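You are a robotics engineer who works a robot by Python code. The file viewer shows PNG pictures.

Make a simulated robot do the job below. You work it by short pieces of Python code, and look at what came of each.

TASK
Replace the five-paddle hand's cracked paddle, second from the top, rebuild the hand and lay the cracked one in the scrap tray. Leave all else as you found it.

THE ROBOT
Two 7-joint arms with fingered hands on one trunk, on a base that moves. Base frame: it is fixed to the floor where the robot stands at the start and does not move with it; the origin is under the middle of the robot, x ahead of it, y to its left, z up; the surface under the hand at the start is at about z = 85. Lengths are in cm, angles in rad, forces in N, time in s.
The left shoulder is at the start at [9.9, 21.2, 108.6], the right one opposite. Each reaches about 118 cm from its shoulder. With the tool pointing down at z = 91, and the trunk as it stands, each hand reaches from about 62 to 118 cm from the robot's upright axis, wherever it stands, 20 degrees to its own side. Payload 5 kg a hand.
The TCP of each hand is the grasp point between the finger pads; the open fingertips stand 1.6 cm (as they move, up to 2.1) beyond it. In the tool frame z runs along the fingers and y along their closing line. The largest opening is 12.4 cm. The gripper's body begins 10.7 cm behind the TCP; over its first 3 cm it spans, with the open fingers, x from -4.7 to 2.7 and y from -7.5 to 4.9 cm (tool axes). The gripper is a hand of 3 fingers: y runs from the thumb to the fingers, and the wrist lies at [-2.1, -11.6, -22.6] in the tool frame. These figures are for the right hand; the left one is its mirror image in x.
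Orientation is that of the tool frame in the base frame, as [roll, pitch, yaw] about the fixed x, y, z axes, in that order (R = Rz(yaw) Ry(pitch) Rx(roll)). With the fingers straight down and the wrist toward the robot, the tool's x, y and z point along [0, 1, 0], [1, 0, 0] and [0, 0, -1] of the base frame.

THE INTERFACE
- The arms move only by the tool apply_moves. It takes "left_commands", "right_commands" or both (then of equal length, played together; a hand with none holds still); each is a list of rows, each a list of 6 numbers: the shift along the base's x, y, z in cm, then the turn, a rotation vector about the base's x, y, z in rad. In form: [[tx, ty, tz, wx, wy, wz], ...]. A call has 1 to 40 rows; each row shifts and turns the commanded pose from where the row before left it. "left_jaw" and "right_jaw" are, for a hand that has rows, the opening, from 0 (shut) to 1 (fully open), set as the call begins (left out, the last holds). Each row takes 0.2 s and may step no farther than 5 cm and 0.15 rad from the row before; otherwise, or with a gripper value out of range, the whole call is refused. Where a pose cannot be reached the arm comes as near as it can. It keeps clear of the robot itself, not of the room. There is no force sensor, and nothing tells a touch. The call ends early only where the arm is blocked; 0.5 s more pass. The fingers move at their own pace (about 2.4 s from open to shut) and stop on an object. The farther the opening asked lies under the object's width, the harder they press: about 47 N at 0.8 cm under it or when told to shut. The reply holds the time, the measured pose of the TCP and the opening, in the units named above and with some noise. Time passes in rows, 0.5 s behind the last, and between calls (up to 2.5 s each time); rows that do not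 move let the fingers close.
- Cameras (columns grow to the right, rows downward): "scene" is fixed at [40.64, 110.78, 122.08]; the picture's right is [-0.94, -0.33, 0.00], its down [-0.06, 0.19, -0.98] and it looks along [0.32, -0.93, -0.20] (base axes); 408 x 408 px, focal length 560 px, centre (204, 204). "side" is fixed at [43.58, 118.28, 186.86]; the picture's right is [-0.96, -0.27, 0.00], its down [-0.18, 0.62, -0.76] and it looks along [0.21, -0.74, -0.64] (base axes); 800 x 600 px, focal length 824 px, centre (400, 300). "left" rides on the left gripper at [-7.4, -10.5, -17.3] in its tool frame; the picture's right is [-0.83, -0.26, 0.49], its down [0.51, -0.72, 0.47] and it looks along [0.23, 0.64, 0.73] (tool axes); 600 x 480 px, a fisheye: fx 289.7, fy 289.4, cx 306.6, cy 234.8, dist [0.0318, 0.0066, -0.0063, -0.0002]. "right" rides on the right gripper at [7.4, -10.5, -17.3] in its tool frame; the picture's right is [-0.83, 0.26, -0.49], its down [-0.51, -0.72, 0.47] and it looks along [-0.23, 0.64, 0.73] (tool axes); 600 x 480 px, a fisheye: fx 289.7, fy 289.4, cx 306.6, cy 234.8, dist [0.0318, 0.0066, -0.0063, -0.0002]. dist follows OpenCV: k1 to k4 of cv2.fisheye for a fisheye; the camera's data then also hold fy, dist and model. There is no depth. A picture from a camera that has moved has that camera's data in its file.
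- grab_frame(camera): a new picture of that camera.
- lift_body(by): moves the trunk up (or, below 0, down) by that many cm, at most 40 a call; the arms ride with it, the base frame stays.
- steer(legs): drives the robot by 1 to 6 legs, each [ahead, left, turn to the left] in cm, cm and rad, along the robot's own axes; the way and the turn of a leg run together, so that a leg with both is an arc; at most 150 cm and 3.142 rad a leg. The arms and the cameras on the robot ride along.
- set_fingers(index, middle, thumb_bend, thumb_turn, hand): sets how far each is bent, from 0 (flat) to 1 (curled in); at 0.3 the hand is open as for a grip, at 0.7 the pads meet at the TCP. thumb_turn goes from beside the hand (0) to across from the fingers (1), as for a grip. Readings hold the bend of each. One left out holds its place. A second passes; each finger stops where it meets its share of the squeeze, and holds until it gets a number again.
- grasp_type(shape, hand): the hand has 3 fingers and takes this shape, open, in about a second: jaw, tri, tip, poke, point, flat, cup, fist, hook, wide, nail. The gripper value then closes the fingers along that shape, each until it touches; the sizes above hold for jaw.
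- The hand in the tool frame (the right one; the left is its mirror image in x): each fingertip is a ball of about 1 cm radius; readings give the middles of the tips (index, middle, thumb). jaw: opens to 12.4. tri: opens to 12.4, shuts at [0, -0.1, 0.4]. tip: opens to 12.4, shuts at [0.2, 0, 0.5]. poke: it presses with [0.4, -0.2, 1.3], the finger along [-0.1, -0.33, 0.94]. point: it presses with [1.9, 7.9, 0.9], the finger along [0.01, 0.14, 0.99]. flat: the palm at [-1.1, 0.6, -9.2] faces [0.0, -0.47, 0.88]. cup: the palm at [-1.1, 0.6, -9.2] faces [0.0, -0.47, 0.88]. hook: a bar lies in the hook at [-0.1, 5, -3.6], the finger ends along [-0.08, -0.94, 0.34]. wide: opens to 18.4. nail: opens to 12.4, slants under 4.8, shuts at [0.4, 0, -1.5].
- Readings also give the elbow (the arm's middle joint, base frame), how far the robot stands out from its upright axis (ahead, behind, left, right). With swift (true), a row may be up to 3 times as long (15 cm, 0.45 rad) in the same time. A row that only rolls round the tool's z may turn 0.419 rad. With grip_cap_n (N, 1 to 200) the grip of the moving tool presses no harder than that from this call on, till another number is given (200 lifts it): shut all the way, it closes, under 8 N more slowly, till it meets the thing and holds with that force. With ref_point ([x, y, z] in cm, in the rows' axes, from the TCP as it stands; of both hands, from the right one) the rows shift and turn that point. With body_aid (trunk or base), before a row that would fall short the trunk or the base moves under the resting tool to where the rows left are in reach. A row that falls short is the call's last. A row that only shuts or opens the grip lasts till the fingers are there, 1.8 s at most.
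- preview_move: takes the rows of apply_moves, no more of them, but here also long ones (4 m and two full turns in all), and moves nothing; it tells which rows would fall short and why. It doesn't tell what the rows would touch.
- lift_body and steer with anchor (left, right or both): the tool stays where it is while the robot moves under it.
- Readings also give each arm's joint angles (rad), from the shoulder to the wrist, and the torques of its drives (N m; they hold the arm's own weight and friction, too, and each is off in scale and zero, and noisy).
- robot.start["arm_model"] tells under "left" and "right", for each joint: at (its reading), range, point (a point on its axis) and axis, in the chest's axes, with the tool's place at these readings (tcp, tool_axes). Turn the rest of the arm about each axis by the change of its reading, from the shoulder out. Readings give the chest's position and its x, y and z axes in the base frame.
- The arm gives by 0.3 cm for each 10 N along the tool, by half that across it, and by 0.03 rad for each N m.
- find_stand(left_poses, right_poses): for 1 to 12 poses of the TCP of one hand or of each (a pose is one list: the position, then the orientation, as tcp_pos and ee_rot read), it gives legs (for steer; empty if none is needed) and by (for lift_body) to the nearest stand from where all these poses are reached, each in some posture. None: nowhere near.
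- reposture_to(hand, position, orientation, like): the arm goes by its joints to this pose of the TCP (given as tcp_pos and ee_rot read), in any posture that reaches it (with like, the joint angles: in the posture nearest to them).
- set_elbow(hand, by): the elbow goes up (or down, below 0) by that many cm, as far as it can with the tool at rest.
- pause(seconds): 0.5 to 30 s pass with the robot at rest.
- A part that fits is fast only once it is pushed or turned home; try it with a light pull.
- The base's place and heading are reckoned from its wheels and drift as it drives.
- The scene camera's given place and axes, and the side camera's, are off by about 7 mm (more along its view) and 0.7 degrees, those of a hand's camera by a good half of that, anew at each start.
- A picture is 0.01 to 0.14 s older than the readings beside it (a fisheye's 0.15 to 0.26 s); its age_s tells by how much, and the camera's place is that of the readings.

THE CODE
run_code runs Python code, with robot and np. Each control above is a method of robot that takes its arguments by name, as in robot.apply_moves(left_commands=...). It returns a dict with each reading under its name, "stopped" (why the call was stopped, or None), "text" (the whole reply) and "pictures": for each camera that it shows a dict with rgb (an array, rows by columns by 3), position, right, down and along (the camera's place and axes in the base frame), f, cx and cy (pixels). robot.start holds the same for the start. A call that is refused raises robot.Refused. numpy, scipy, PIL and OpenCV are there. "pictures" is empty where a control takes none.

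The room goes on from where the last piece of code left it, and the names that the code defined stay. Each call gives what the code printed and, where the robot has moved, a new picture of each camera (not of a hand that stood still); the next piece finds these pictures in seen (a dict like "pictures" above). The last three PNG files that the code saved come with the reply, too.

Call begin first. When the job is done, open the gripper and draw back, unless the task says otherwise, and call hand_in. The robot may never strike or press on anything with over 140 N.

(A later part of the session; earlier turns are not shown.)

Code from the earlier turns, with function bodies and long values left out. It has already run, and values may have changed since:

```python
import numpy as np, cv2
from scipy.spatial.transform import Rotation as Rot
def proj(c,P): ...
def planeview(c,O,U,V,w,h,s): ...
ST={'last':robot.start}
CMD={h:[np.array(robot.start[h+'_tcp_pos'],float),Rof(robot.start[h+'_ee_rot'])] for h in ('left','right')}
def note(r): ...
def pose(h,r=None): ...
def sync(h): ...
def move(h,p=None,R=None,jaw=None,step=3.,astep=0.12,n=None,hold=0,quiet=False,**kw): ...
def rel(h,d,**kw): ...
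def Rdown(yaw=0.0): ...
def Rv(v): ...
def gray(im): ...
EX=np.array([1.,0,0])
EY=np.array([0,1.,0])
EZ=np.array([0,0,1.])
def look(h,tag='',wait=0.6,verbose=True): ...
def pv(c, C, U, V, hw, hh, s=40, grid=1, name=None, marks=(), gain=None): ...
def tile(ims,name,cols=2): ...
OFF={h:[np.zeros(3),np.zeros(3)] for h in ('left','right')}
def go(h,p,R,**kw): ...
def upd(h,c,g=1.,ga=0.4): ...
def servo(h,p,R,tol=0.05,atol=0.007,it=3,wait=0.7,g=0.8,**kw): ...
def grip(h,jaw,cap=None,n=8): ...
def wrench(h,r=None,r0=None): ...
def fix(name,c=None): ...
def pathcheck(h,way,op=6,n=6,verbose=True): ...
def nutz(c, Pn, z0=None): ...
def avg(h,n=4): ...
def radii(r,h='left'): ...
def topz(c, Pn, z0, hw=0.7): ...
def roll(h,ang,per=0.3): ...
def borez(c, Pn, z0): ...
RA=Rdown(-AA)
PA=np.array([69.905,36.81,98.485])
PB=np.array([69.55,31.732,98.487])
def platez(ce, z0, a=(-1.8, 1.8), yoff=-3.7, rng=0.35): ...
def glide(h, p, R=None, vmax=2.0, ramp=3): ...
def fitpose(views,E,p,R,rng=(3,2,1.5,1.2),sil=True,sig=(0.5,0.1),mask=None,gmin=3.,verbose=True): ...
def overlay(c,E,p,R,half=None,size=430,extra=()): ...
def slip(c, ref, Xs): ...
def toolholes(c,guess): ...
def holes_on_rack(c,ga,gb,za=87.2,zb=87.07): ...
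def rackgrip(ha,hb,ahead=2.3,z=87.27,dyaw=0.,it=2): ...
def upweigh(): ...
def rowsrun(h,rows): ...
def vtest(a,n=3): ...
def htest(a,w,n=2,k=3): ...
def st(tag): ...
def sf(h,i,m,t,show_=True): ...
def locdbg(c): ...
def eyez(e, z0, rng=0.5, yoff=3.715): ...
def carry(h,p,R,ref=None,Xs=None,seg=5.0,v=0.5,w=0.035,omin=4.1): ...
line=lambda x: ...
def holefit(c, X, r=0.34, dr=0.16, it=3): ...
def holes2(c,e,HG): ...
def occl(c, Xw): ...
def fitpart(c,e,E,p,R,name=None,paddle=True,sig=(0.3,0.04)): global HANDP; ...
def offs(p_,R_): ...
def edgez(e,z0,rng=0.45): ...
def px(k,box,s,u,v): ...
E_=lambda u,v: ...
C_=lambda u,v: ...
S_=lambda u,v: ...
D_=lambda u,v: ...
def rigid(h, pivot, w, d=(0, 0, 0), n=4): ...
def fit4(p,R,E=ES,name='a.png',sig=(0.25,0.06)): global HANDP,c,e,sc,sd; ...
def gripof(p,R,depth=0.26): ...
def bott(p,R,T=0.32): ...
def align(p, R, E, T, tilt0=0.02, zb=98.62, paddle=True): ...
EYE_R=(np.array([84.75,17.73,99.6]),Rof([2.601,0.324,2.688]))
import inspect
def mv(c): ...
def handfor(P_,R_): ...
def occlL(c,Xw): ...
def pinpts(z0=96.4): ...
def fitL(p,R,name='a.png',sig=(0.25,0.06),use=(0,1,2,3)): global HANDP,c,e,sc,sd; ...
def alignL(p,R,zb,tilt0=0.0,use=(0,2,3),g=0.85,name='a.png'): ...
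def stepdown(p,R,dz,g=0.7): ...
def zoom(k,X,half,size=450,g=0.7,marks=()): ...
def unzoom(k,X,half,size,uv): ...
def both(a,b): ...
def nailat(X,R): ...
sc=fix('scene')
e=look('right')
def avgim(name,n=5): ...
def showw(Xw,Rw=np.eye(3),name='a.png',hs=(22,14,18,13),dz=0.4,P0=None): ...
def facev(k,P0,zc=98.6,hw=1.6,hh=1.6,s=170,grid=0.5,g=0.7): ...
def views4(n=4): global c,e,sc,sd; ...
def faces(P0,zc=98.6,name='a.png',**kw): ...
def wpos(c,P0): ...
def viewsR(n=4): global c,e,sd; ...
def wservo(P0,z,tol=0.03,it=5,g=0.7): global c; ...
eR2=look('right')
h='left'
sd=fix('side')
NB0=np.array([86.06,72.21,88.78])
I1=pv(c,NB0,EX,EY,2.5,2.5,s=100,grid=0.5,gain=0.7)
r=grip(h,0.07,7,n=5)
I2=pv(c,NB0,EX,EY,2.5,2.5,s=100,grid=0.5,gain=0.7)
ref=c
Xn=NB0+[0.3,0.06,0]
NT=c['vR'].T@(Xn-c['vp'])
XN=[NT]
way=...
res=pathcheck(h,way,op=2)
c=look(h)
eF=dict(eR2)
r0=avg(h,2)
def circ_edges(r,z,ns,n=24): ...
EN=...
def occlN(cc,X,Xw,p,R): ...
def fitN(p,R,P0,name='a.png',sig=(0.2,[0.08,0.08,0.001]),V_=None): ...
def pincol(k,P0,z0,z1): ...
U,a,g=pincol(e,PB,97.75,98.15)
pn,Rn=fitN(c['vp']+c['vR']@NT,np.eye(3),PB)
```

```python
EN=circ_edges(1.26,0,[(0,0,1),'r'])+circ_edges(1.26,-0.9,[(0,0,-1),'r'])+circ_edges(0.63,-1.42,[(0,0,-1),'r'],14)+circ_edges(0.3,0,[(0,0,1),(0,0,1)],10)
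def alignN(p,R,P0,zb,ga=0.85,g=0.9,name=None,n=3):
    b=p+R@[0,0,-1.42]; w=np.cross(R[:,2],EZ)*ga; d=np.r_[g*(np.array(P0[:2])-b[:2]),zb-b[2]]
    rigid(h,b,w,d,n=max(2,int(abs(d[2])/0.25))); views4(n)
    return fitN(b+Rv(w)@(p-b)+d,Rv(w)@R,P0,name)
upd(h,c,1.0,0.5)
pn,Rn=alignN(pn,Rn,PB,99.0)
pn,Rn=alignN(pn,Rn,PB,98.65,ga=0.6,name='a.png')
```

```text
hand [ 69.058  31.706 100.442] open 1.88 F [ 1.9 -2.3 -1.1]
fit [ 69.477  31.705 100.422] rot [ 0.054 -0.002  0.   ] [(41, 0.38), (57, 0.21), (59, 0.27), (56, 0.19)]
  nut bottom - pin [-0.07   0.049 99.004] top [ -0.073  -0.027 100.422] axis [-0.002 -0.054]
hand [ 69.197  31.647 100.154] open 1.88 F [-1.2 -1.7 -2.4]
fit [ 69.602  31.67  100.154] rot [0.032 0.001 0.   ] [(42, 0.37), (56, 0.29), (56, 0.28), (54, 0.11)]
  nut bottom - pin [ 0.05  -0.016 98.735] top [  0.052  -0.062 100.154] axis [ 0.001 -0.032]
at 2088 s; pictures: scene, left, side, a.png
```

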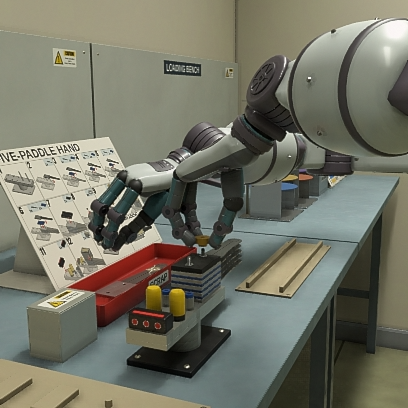

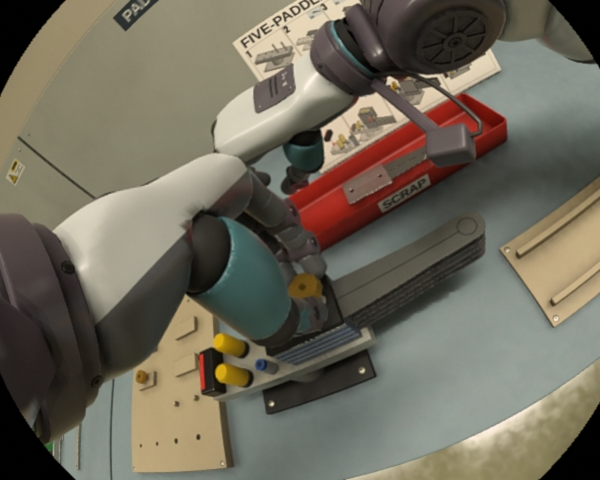

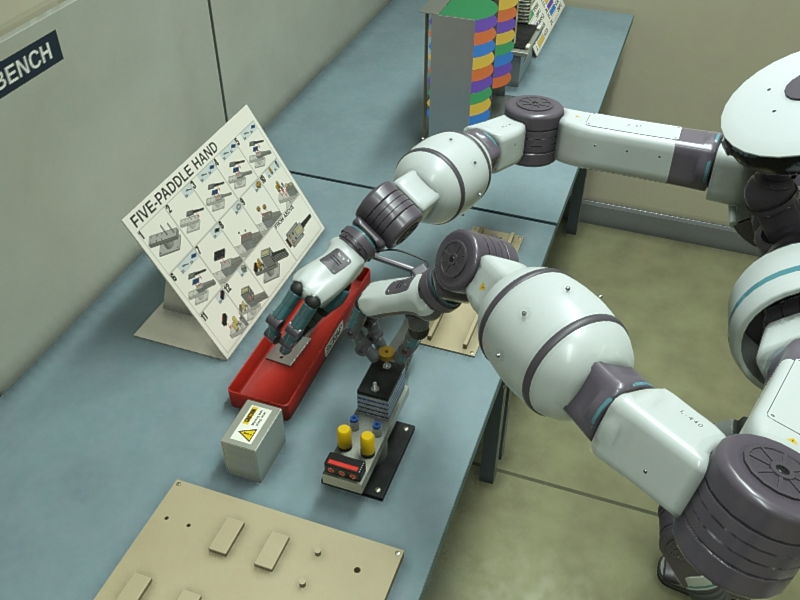

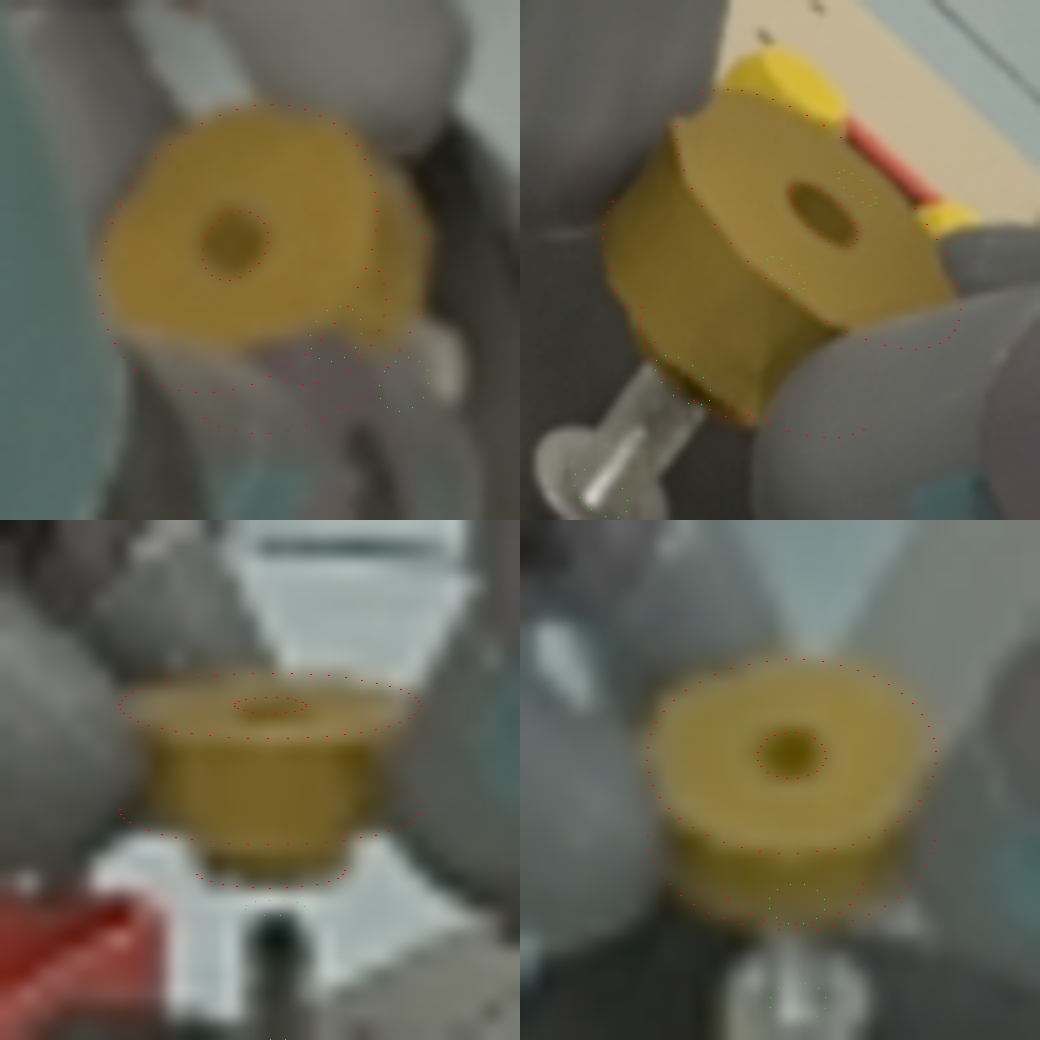

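```python
def downN(p,R,P0,dz,n,zstop=97.3):
    global r0
    r0=avg(h,2); off0=c['vp'][2]-p[2]
    for k in range(n):
        b=p+R@[0,0,-1.42]; m=p+R@[0,0,-1.1]; g=0.7 if b[2]>98.25 else 0.4; d=np.r_[g*(np.array(P0[:2])-m[:2]),-dz]
        rel(h,d,n=2,quiet=True); views4(2); p,R=fitN(p+d*[1,1,0.7],R,P0,None)
        F=wrench(h,ST['last'],r0); lag=off0-(c['vp'][2]-p[2]); print('     lag %.2f'%lag)
        if lag>0.12 or F[2]<-3.0 or np.hypot(*R[:2,2])>0.13 or p[2]-1.42<zstop: break
    return fitN(p,R,P0,'a.png')
pn,Rn=downN(pn,Rn,PB,0.14,11)
```

```text
hand [ 69.162  31.752 100.01 ] open 1.67 F [ 0.6 -0.9  0.9]
fit [69.54  31.746 99.942] rot [-0.02  -0.005  0.   ] [(39, 0.4), (56, 0.2), (59, 0.31), (56, 0.15)]
  nut bottom - pin [-0.003 -0.015 98.522] top [-0.01   0.014 99.942] axis [-0.005  0.02 ]
     lag -0.07
hand [69.158 31.762 99.903] open 1.67 F [-0.   0.2  0.3]
fit [69.565 31.773 99.83 ] rot [-0.022  0.004  0.   ] [(42, 0.28), (57, 0.21), (57, 0.23), (57, 0.17)]
  nut bottom - pin [ 0.009  0.009 98.41 ] top [ 0.015  0.041 99.83 ] axis [0.004 0.022]
     lag -0.07
hand [69.091 31.731 99.722] open 1.67 F [ 0.9 -1.2 -0.2]
fit [69.5   31.742 99.663] rot [-0.016  0.005  0.   ] [(41, 0.29), (58, 0.18), (56, 0.24), (56, 0.08)]
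  nut bottom - pin [-0.057 -0.013 98.243] top [-0.05   0.01  99.663] axis [0.005 0.016]
     lag -0.06
hand [69.103 31.73  99.609] open 1.67 F [-0.3  0.2 -0.3]
fit [69.501 31.75  99.536] rot [-0.023  0.004  0.   ] [(40, 0.37), (56, 0.2), (52, 0.2), (55, 0.17)]
  nut bottom - pin [-0.055 -0.015 98.116] top [-0.049  0.018 99.536] axis [0.004 0.023]
     lag -0.07
hand [69.201 31.795 99.473] open 1.67 F [-1.  -0.2 -0.5]
fit [69.61  31.796 99.375] rot [-0.024  0.011  0.001] [(41, 0.51), (57, 0.24), (55, 0.21), (55, 0.22)]
  nut bottom - pin [ 0.046  0.031 97.955] top [ 0.06   0.064 99.375] axis [0.01  0.024]
     lag -0.10
hand [69.153 31.752 99.302] open 1.82 F [-0.5 -1.   0.2]
fit [69.536 31.757 99.259] rot [ 0.022 -0.013  0.001] [(41, 0.44), (60, 0.27), (51, 0.32), (53, 0.1)]
  nut bottom - pin [ 0.005  0.056 97.84 ] top [-0.014  0.025 99.259] axis [-0.013 -0.022]
     lag -0.04
hand [69.12  31.728 99.13 ] open 1.86 F [ 0.6 -0.8  0.3]
fit [69.494 31.741 99.104] rot [ 0.026 -0.008  0.   ] [(41, 0.44), (50, 0.24), (53, 0.37), (50, 0.21)]
  nut bottom - pin [-0.044  0.046 97.684] top [-0.056  0.009 99.104] axis [-0.008 -0.026]
     lag -0.03
hand [69.151 31.629 98.976] open 1.86 F [-2.4  0.3  0.8]
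fit [69.535 31.683 98.977] rot [0.036 0.002 0.   ] [(37, 0.23), (51, 0.22), (61, 0.27), (53, 0.12)]
  nut bottom - pin [-0.018  0.001 97.557] top [-0.015 -0.049 98.977] axis [ 0.002 -0.036]
     lag 0.00
hand [69.168 31.673 98.901] open 1.86 F [-0.2 -1.8 -0.2]
fit [69.553 31.748 98.887] rot [ 0.013 -0.     0.   ] [(37, 0.24), (48, 0.23), (59, 0.35), (58, 0.21)]
  nut bottom - pin [ 0.003  0.035 97.467] top [ 0.003  0.016 98.887] axis [-0.    -0.013]
     lag -0.01
hand [69.184 31.679 98.852] open 1.98 F [ 0.3 -3.  -4.3]
fit [69.576 31.74  98.885] rot [ 0.011 -0.001  0.   ] [(43, 0.23), (52, 0.24), (56, 0.31), (58, 0.19)]
  nut bottom - pin [ 0.028  0.023 97.465] top [ 0.026  0.008 98.885] axis [-0.001 -0.011]
     lag 0.03
fit [69.576 31.739 98.885] rot [ 0.011 -0.002  0.   ] [(43, 0.22), (53, 0.22), (55, 0.32), (58, 0.2)]
  nut bottom - pin [ 0.029  0.022 97.465] top [ 0.026  0.007 98.885] axis [-0.002 -0.011]
at 2101 s; pictures: scene, left, side, a.png
```

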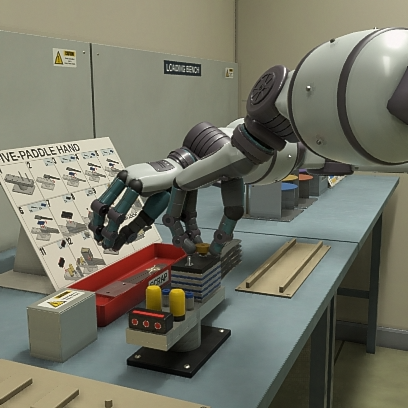

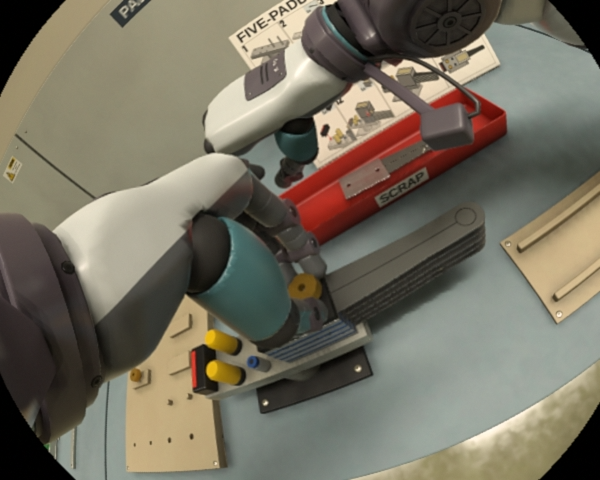

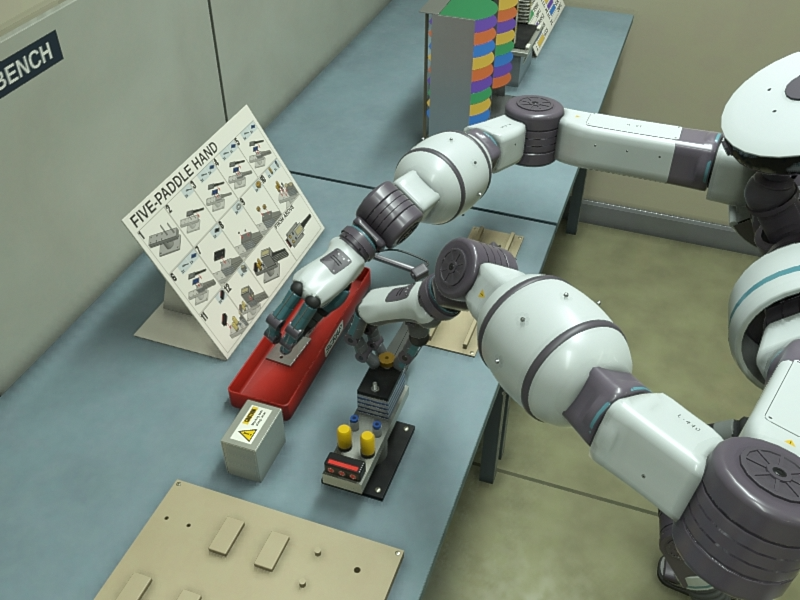

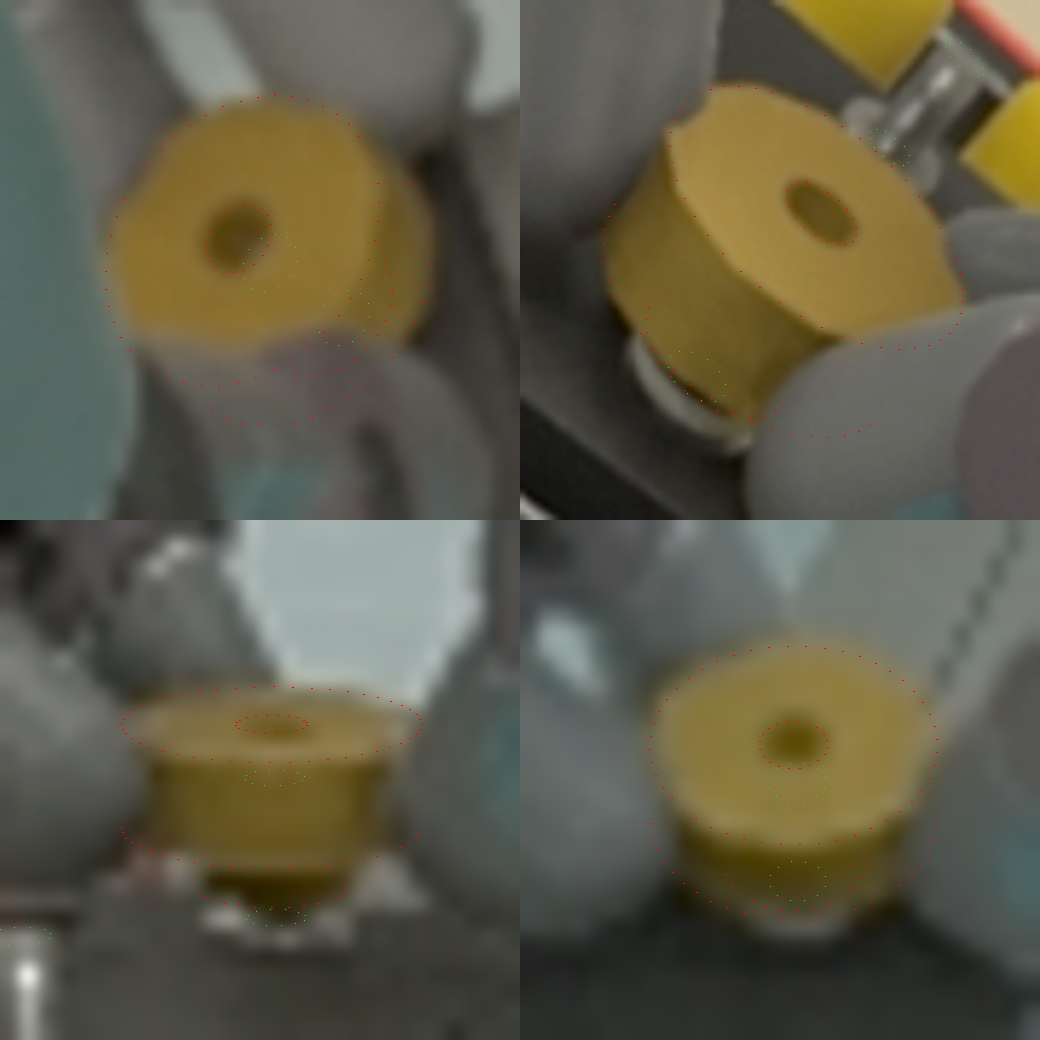

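```python
move('right',*EYE_R,step=1.5,quiet=True); eR2=look('right'); eF=dict(eR2)
U,a,g=pincol(eF,PA,97.6,97.9); 
def spin(h,P0,ang,per=0.12,feed=0.):
    n=int(np.ceil(abs(ang)/per)); rows=[]; pr=CMD[h][0]+OFF[h][0]; piv=np.array([P0[0],P0[1],pr[2]]); Rw=Rv([0,0,ang/n])
    for i in range(n):
        q=piv+Rw@(pr-piv); d=q-pr; d[2]=feed/n; rows.append([float(x) for x in np.r_[d,0,0,ang/n]]); pr=q; CMD[h]=[CMD[h][0]+d,Rw@CMD[h][1]]
    for i in range(0,n,40):
        r=note(robot.apply_moves(**{h+'_commands':rows[i:i+40]}))
        if r.get('stopped'): print(r['text'][:400]); sync(h); raise RuntimeError('stopped')
    return r
OFF[h][0][:2]=(c['vp']-CMD[h][0])[:2]
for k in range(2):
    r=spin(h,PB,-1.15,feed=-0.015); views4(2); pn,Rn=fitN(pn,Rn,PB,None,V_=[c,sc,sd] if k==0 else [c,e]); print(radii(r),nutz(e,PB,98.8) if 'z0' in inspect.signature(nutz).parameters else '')
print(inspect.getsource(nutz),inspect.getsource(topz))
tile([facev(k,PB,98.,hw=2.2,hh=1.6,s=120)[0] for k in (e,sc,sd,c)],'a.png')
```

```text
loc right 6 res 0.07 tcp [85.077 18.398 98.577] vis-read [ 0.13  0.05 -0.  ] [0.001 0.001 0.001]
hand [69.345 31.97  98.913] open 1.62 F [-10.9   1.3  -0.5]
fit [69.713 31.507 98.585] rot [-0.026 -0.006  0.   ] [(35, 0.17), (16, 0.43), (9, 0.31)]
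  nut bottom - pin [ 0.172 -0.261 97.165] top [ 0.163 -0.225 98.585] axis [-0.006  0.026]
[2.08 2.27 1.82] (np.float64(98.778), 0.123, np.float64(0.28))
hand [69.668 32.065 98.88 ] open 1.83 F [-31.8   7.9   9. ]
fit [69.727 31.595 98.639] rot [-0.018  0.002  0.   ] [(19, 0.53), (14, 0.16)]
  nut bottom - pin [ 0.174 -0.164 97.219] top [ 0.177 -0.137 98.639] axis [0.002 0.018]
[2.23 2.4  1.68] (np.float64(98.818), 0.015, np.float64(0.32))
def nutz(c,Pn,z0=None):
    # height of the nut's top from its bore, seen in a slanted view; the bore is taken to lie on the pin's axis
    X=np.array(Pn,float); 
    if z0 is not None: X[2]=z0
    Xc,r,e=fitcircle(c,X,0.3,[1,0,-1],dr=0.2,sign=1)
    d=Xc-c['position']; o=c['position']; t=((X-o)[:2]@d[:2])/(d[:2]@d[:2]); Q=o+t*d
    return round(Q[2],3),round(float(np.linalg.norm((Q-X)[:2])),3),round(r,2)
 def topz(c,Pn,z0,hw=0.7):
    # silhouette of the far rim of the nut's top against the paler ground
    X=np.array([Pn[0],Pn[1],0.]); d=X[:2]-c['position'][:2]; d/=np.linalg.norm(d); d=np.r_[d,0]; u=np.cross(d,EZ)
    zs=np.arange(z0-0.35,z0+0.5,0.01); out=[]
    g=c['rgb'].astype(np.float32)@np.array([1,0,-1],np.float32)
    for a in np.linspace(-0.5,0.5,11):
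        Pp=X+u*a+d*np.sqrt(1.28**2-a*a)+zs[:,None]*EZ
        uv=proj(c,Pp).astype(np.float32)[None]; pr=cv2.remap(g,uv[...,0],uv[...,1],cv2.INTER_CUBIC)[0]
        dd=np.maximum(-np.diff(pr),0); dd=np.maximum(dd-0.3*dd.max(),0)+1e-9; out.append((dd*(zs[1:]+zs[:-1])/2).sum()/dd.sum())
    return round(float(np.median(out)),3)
at 2109 s; pictures: scene, right, left, side, a.png
```

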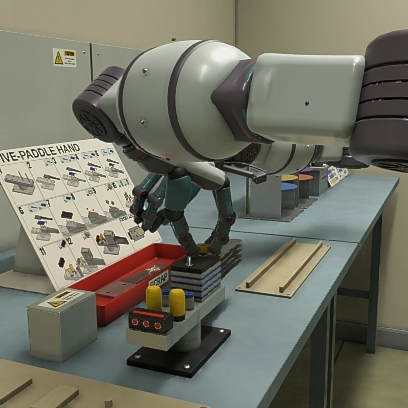

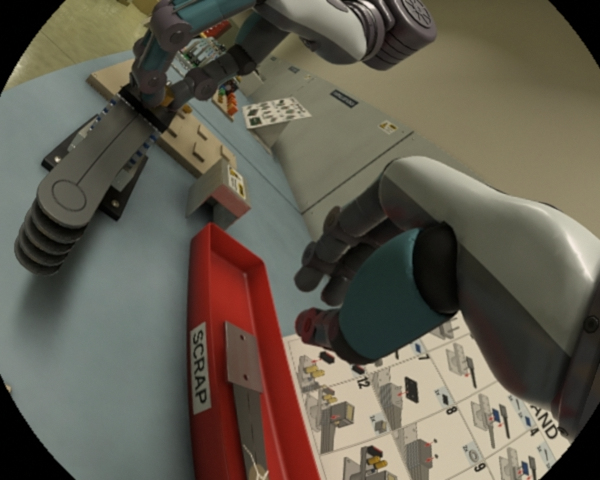

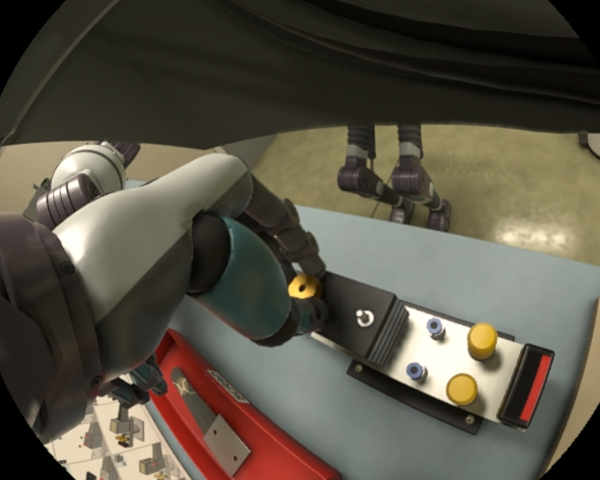

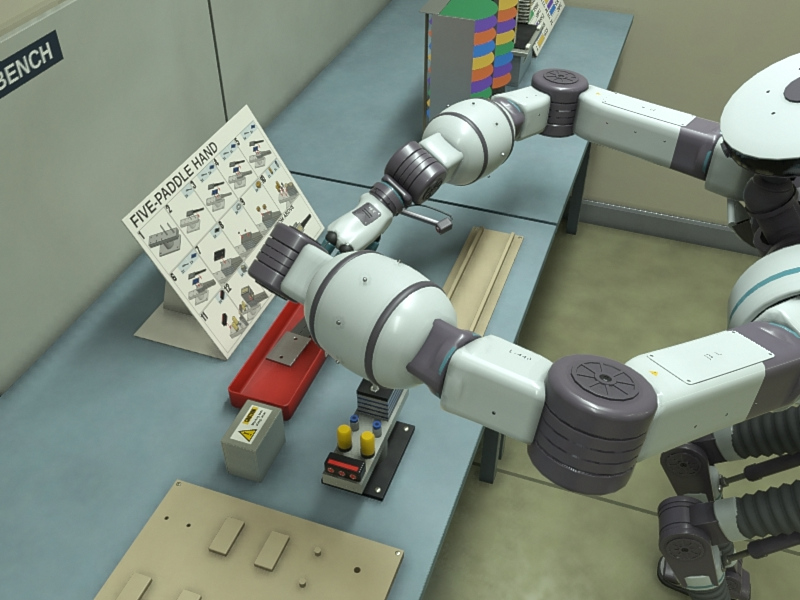

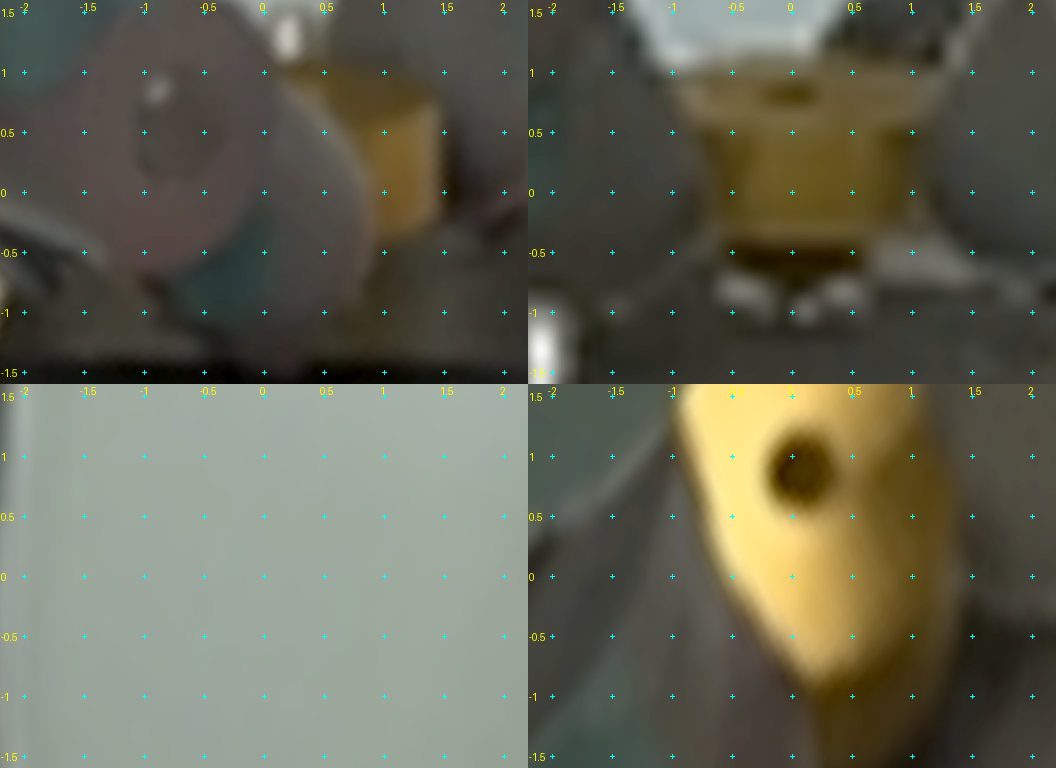

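```python
r0=avg(h,3); z0=nutz(c,PB,98.85); zs0=borez(sc,PB,98.85); print(z0,zs0)
rel(h,[0,0,0.15],quiet=True,n=2); r1=avg(h,3); views4(3); print(np.round(wrench(h,r1,r0),1),nutz(c,PB,98.85),borez(sc,PB,98.85))
rel(h,[0,0,-0.15],quiet=True,n=2)
grip(h,0.25,200,n=4); rel(h,[0,0,2.6],step=0.9,quiet=True); views4(3); print(nutz(c,PB,98.85),borez(sc,PB,98.85),nutz(e,PB,98.85),topz(e,PB,98.85))
tile([facev(k,PB,98.,hw=2.2,hh=1.6,s=120)[0] for k in (e,sc,sd,c)],'a.png')
```

```text
(np.float64(98.88), 0.073, np.float64(0.25)) 98.818
hand [69.671 32.058 98.863] open 2.05 F [-0.8 -0.8  2.7]
[ 1.2 -0.3  3.1  0.2  0.   0.1] (np.float64(98.882), 0.072, np.float64(0.25)) 98.815
grip left open 2.95 tips [[-1.23, 2.16, 0.53], [1.28, 2.4, 0.38], [0.13, -2.28, 0.3]] bend [0.62, 0.61, 0.6, 1.0] pos [69.65, 31.99, 98.86]
hand [ 69.703  32.009 101.34 ] open 3.14 F [-3.4  2.   4.5]
(np.float64(98.873), 0.144, np.float64(0.28)) 98.82 (np.float64(98.85), 0.022, np.float64(0.41)) 98.825
at 2118 s; pictures: scene, left, side, a.png
```

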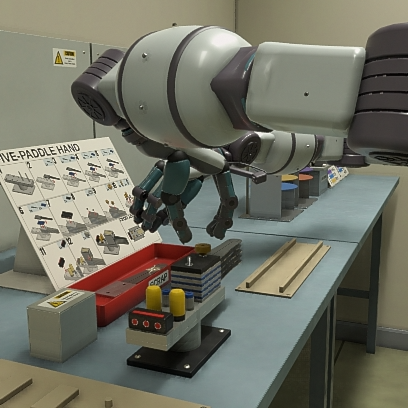

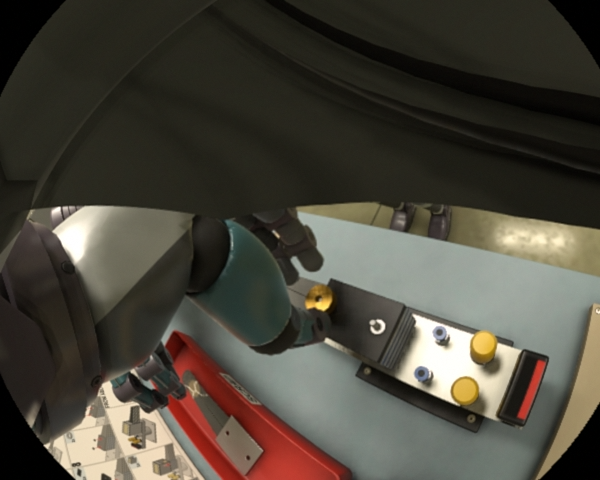

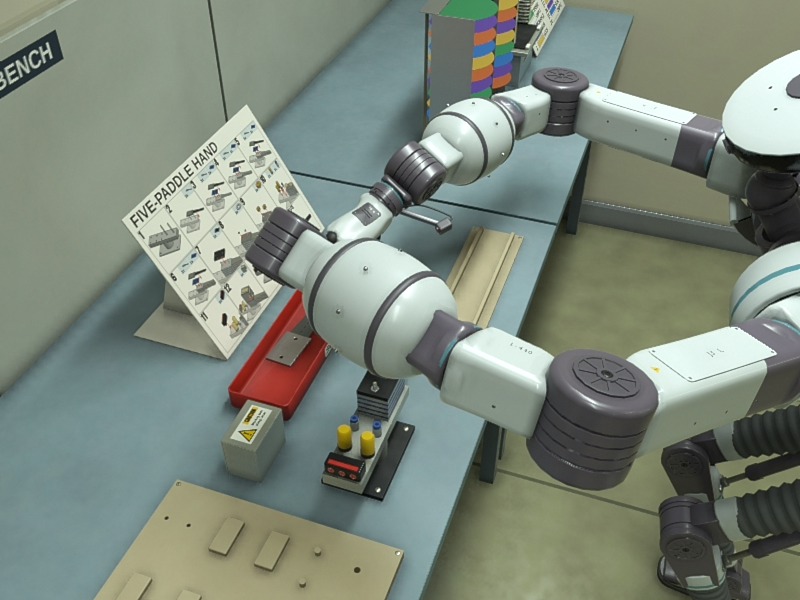

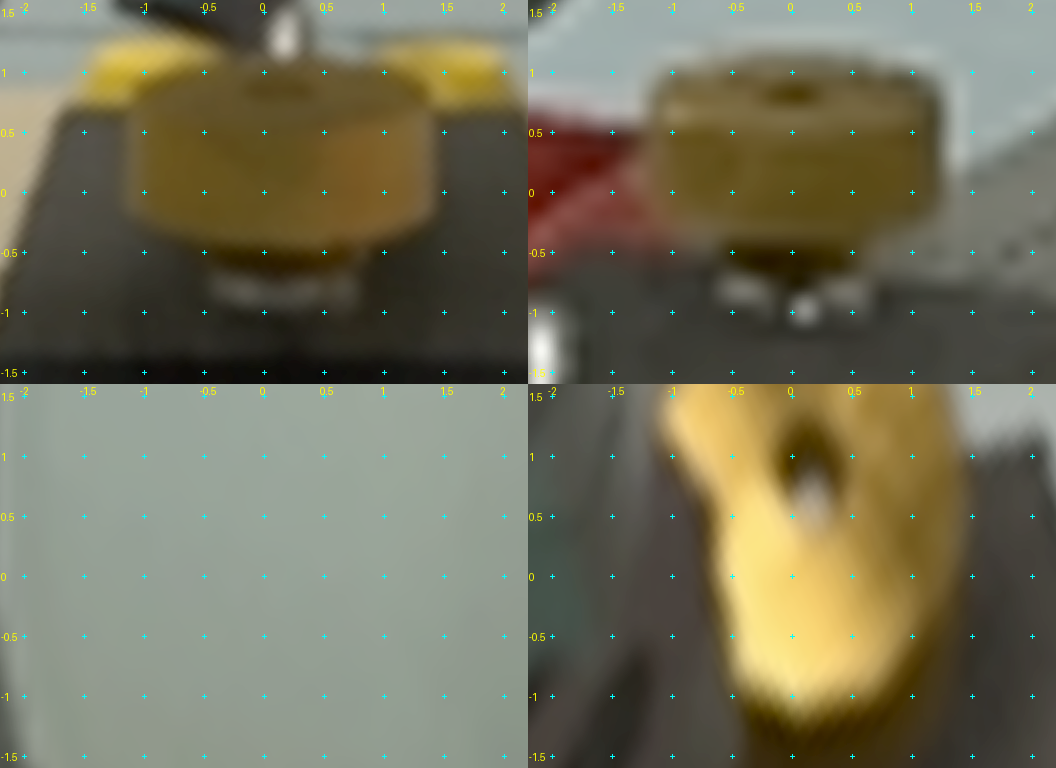

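```python
def nuth(P0,z0,n=3):
    global sc,e
    note(robot.pause(seconds=0.5)); sc=fix('scene'); sc['rgb']=avgim('scene',n); e=dict(eF,rgb=avgim('right',n)); e.pop('g',None)
    return borez(sc,P0,z0),borez(e,P0,z0),platez(e,96.95)
def tight(P0,z,a0=1.9,a1=-2.3,cap=7,op=0.26,up=2.5,per=0.23,feed=-0.05):
    go(h,[P0[0],P0[1],z+up],Rdown(a0),quiet=True,step=1.3,astep=0.149)
    go(h,[P0[0],P0[1],z],Rdown(a0),quiet=True,step=0.9)
    r=note(robot.apply_moves(left_commands=[[0]*6]*4,left_jaw=0.07,grip_cap_n=cap)); ra=radii(r); pa=r['left_tcp_pos']
    n=int(np.ceil(abs(a1-a0)/per)); r=note(robot.apply_moves(left_commands=[[0,0,0,0,0,(a1-a0)/n]]*n)); CMD[h][1]=Rv([0,0,a1-a0])@CMD[h][1]
    if r.get('stopped'): print(r['text'][:400]); sync(h); raise RuntimeError('stopped')
    print('stroke',ra,radii(r),pa,r['left_tcp_pos'],r['left_opening'],np.round(Rot.from_matrix(pose(h)[1]@CMD[h][1].T).as_rotvec(),3),end=' ')
    note(robot.apply_moves(left_commands=[[0]*6]*3,left_jaw=op,grip_cap_n=200))
    rel(h,[0,0,up],quiet=True,step=1.3)
    zz=nuth(P0,z-0.12); print(r['time'],zz)
    roll(h,a0-a1,0.38)
    return zz
go(h,[PB[0],PB[1],101.5],Rdown(-1.6),quiet=True); go(h,[PB[0],PB[1],101.5],Rdown(0),quiet=True,astep=0.14); c=look(h); upd(h,c,1.0,0.); OFF[h][1][:]=0
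print(nuth(PB,98.83),OFF[h])
go(h,[PB[0],PB[1],101.5],Rdown(1.9),quiet=True,astep=0.14); c=look(h); print(ST['last']['left_joint angles'],ST['last']['left_elbow'])
zz=tight(PB,98.93)
```

```text
loc left 15 res 0.13 tcp [ 69.539  31.767 101.536] vis-read [-0.01 -0.06  0.11] [-0.002 -0.001  0.001]
(98.82, 98.858, [97.03, 97.02]) [array([ 0.181,  0.061, -0.127]), array([0., 0., 0.])]
loc left 12 res 0.06 tcp [ 69.557  31.642 101.507] vis-read [ 0.06  0.05 -0.09] [-0.    -0.001  0.001]
[-0.14, 2.489, 0.777, 1.784, 1.88, -1.847, 2.698] [39.26, 48.17, 135.67]
stroke [2.15 2.1  2.03] [2.13 2.1  2.03] [69.6, 31.67, 98.98] [69.59, 31.75, 98.89] 1.59 [-0.007 -0.011  0.012] 2134.6 (98.785, 98.778, [97.05, 97.03])
at 2141 s; pictures: scene, left, side
```

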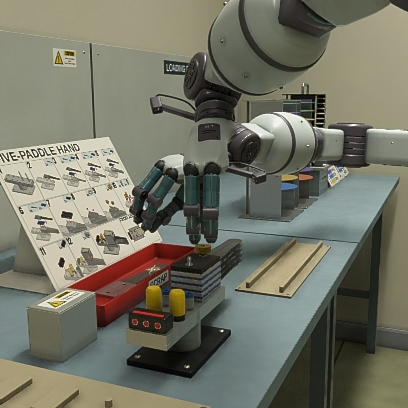

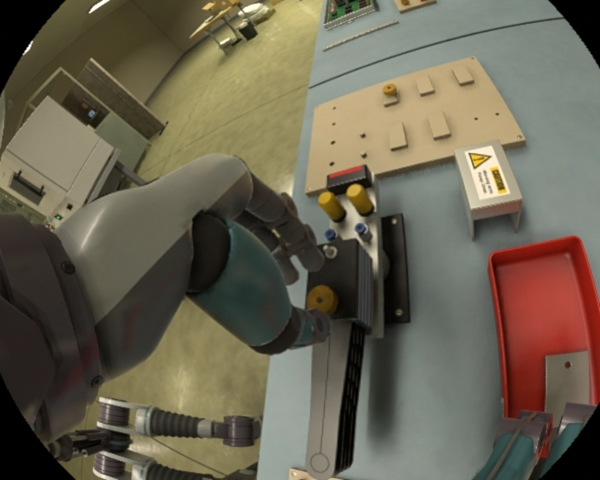

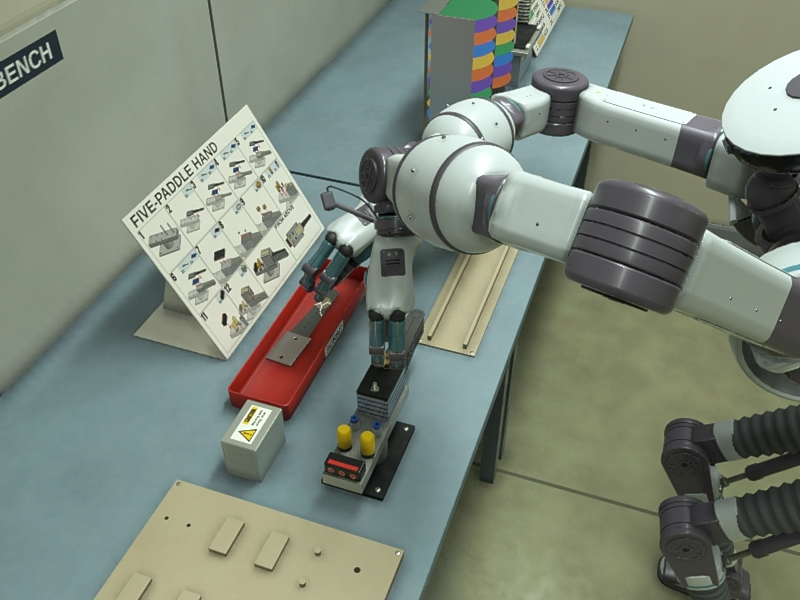

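```python
for k in range(4):
    z=max(np.mean(zz[:2])+0.1,98.68); zz=tight(PB,z)
```

```text
stroke [2.25 2.22 1.97] [2.06 2.12 1.97] [69.65, 31.72, 98.79] [69.52, 32.01, 98.83] 1.54 [-0.007 -0.014  0.013] 2148.1 (98.681, 98.706, [97.04, 97.01])
stroke [2.16 2.15 2.02] [2.05 2.15 2.02] [69.37, 31.77, 98.79] [69.6, 31.91, 98.73] 1.58 [-0.007 -0.013  0.007] 2161.8 (98.634, 98.663, [97.06, 97.04])
stroke [2.16 2.14 2.12] [1.89 1.84 1.74] [69.56, 31.68, 98.74] [69.55, 31.71, 98.72] 1.59 [-0.013 -0.017  0.007] 2175.2 (98.589, 98.58, [97.03, 97.0])
stroke [2.26 2.18 2.02] [1.73 1.88 1.63] [69.51, 31.64, 98.64] [69.36, 31.95, 98.59] 1.43 [ 0.001 -0.01   0.007] 2189.0 (98.503, 98.5, [96.96, 96.93])
at 2195 s; pictures: scene, left, side
```

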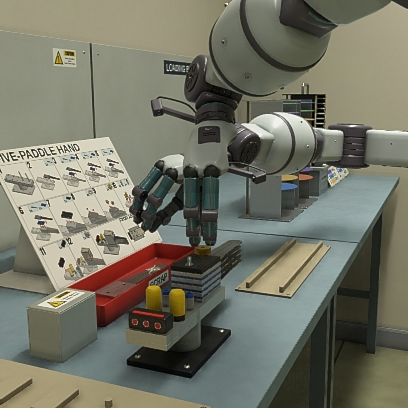

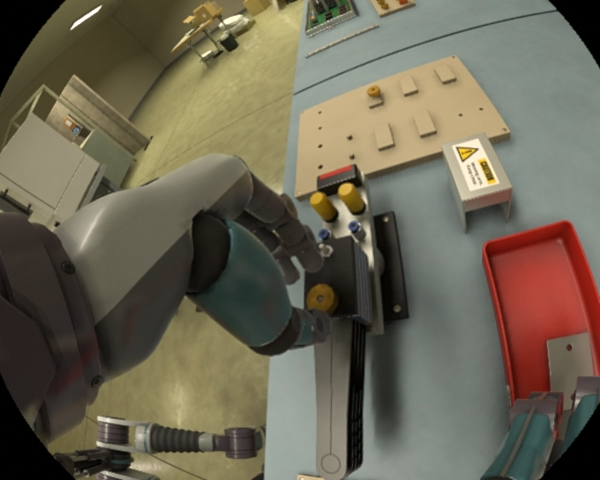

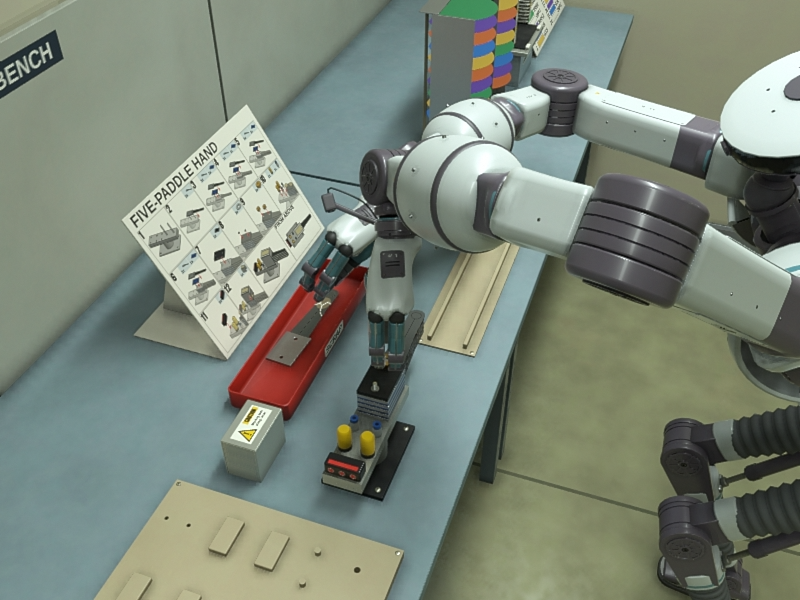

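```python
def tight2(P0,z,a0,a1,cap=8,op=0.26,up=2.5,per=0.2,parts=2,back=None,show_=False):
    global c
    go(h,[P0[0],P0[1],z+up],Rdown(a0),quiet=True,step=1.3,astep=0.149)
    go(h,[P0[0],P0[1],z+0.3],Rdown(a0),quiet=True,step=0.9); c=look(h,verbose=False); upd(h,c,1.0,0.)
    go(h,[P0[0],P0[1],z],Rdown(a0),quiet=True)
    grip(h,2.2/12.4,min(cap,6),n=3); r=grip(h,0.07,cap,n=4); ims=[]
    for k in range(parts):
        da=(a1-a0)/parts; n=int(np.ceil(abs(da)/per)); r=note(robot.apply_moves(left_commands=[[0,0,0,0,0,da/n]]*n)); CMD[h][1]=Rv([0,0,da])@CMD[h][1]
        if r.get('stopped'): print(r['text'][:400]); sync(h); raise RuntimeError('stopped')
        c=look(h,verbose=False); print(' part',np.round(c['vp']-[P0[0],P0[1],0],2),r['left_opening'],r['left_fingertips'],np.round(Rot.from_matrix(c['vR']@CMD[h][1].T).as_rotvec(),3),'tq',ST['last']['left_joint torques'][4:])
        ims.append(pv(c,[P0[0],P0[1],98.5],EX,EY,2.2,2.2,s=80,grid=0,gain=0.7))
        d=np.array([P0[0],P0[1],z])-c['vp']; 
        if k<parts-1: rel(h,d*[0.6,0.6,0.8],quiet=True)
    note(robot.apply_moves(left_commands=[[0]*6]*3,left_jaw=op,grip_cap_n=200))
    rel(h,[0,0,up],quiet=True,step=1.3)
    zz=nuth(P0,98.5); print(r['time'],zz)
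    if back is not None: roll(h,back-a1,0.38)
    if show_: tile(ims,'a.png',len(ims))
    return zz
zz=tight2(PB,98.74,1.9,-2.3,cap=8,parts=4,show_=True)
tile([facev(k,PB,97.7,hw=2.8,hh=1.6,s=110)[0] for k in (e,sc)],'b.png')
```

```text
grip left open 2.04 tips [[-1.21, 2.0, 0.54], [1.18, 2.06, 0.46], [0.05, -2.33, 0.42]] bend [0.63, 0.63, 0.63, 1.0] pos [69.42, 31.77, 98.75]
grip left open 1.56 tips [[-1.14, 1.7, 0.54], [1.33, 1.57, 0.49], [0.07, -2.12, 0.37]] bend [0.65, 0.66, 0.64, 1.0] pos [69.41, 31.84, 98.88]
 part [-0.03 -0.02 98.8 ] 1.61 [[-1.14, 1.7, 0.54], [1.17, 1.62, 0.4], [-0.17, -1.96, 0.27]] [0.001 0.013 0.007] tq [-1.34, -0.24, -0.19]
 part [-0.08  0.08 98.84] 1.54 [[-1.14, 1.7, 0.54], [1.17, 1.62, 0.4], [0.0, -1.99, 0.41]] [0.012 0.003 0.002] tq [-0.98, 1.93, -0.09]
 part [ 0.05  0.13 98.71] 1.68 [[-1.14, 1.7, 0.54], [1.17, 1.62, 0.4], [-0.06, -1.85, 0.37]] [ 0.01  -0.01   0.001] tq [1.37, 1.34, -0.12]
 part [ 0.    0.13 98.82] 1.66 [[-1.22, 1.63, 0.41], [1.21, 1.66, 0.51], [-0.14, -2.01, 0.44]] [-0.001 -0.008 -0.   ] tq [2.06, 1.1, -0.2]
2211.0 (98.498, 98.509, [96.89, 96.87])
at 2215 s; pictures: scene, left, side, a.png, b.png
```

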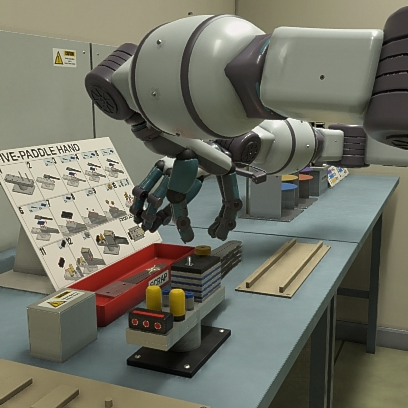

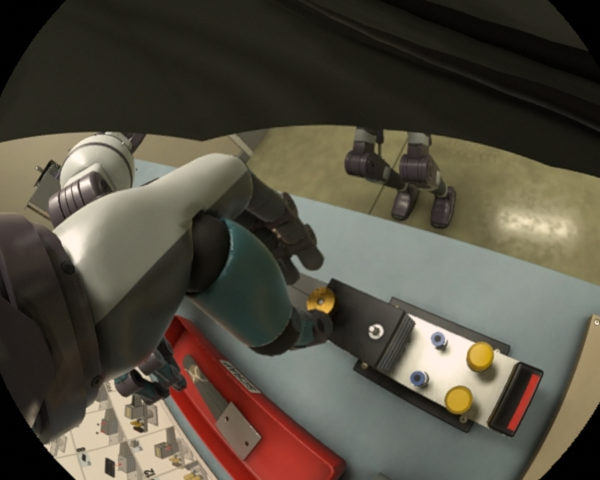

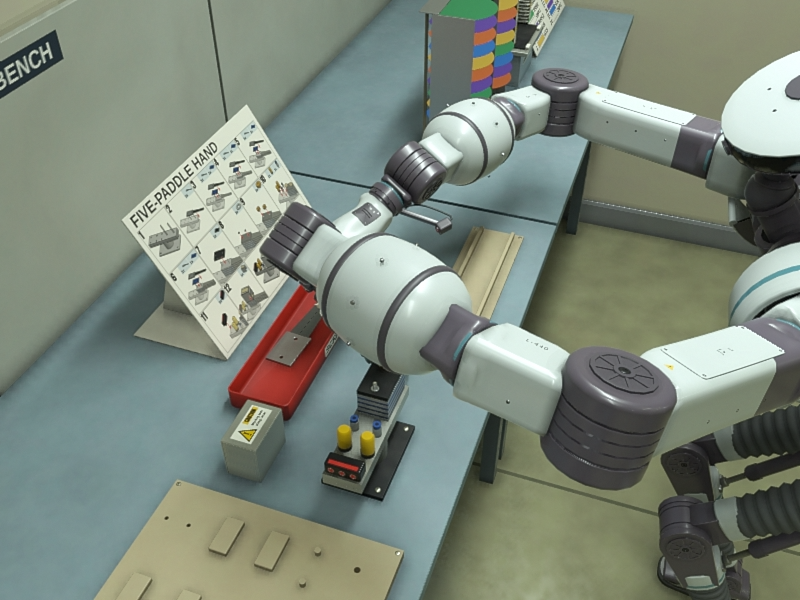

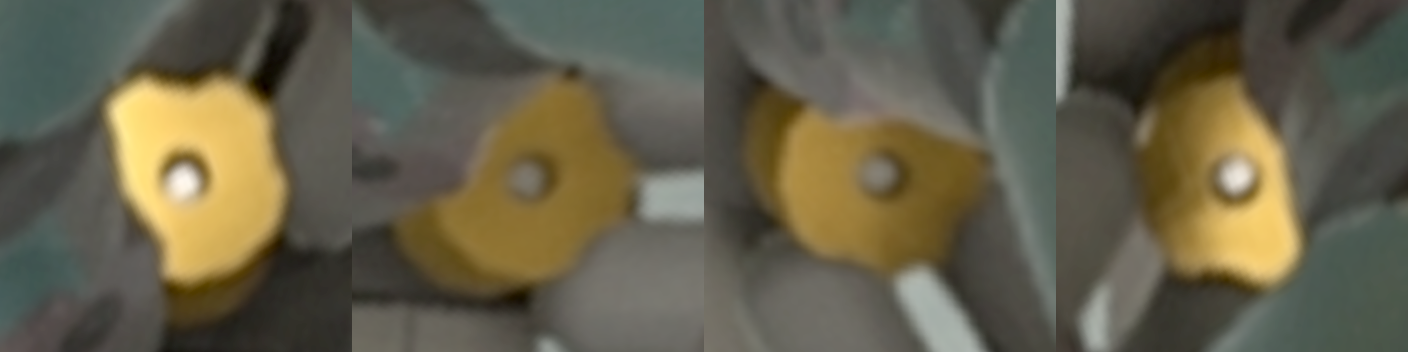

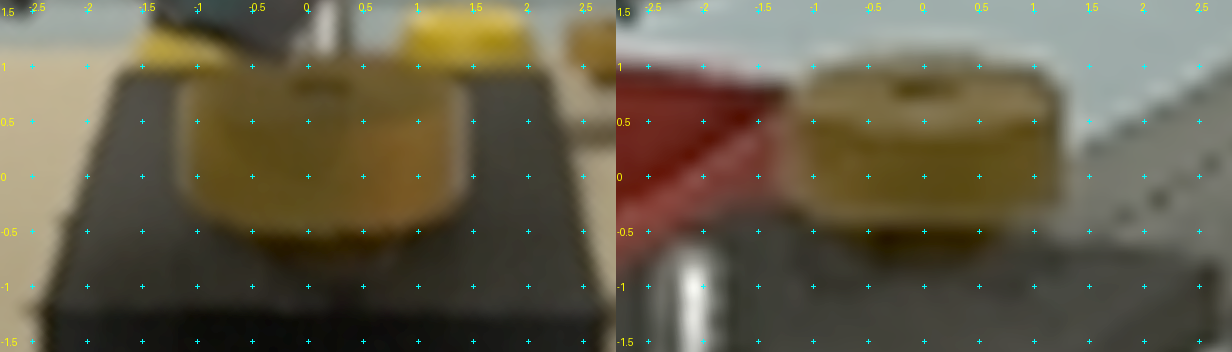

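```python
def vshift(k1,k0,X,hw=0.9,hh=0.45,s=40):
    v=np.asarray(X,float)-k0['position']; v[2]=0; v/=np.linalg.norm(v); U=np.cross(v,EZ)
    def P_(k,w,h_): return cv2.cvtColor(planeview(k,np.asarray(X,float)-U*w+EZ*h_,U,-EZ,2*w+1e-6,2*h_+1e-6,s),cv2.COLOR_RGB2LAB).astype(np.float32)
    m=cv2.matchTemplate(P_(k1,hw+0.2,hh+0.3),P_(k0,hw,hh),cv2.TM_SQDIFF); m=m[:,m.shape[1]//2]; j=int(np.clip(m.argmin(),1,len(m)-2))
    d=0.5*(m[j-1]-m[j+1])/(m[j-1]-2*m[j]+m[j+1]); return round(float(-(j+d-(len(m)-1)/2)/s),3)
def moved(P0,sc0,e0):
    return [vshift(k1,k0,[P0[0],P0[1],z]) for k1,k0,z in ((sc,sc0,98.8),(sc,sc0,97.3),(e,e0,97.2))]
nuth(PB,98.5,6); sc0,e0=sc,e
roll(h,4.2,0.38)
zz=tight2(PB,98.70,1.9,-2.3,cap=8,parts=2); nuth(PB,98.5,6); print(moved(PB,sc0,e0))
tile([facev(k,PB,97.7,hw=2.8,hh=1.6,s=110)[0] for k in (e0,sc0,e,sc)],'b.png')
```

```text
grip left open 2.66 tips [[-1.22, 2.08, 0.43], [1.17, 1.84, 0.43], [0.03, -1.97, 0.35]] bend [0.64, 0.65, 0.61, 1.0] pos [69.42, 31.69, 98.58]
grip left open 2.23 tips [[-1.22, 1.77, 0.38], [1.18, 1.65, 0.45], [0.03, -1.97, 0.35]] bend [0.65, 0.66, 0.63, 1.0] pos [69.5, 31.68, 98.69]
 part [-0.11  0.11 98.74] 1.96 [[-1.22, 1.77, 0.38], [1.26, 1.6, 0.39], [0.08, -2.0, 0.21]] [ 0.007  0.    -0.003] tq [-0.74, 2.5, 0.02]
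 part [ 0.21  0.02 98.79] 1.89 [[-1.25, 1.75, 0.45], [1.26, 1.6, 0.39], [0.3, -2.05, 0.29]] [-0.003 -0.012 -0.003] tq [1.46, -0.49, 0.08]
2230.1 (98.483, 98.483, [96.87, 96.85])
[-0.017, -0.01, 0.005]
at 2234 s; pictures: scene, side, b.png
```

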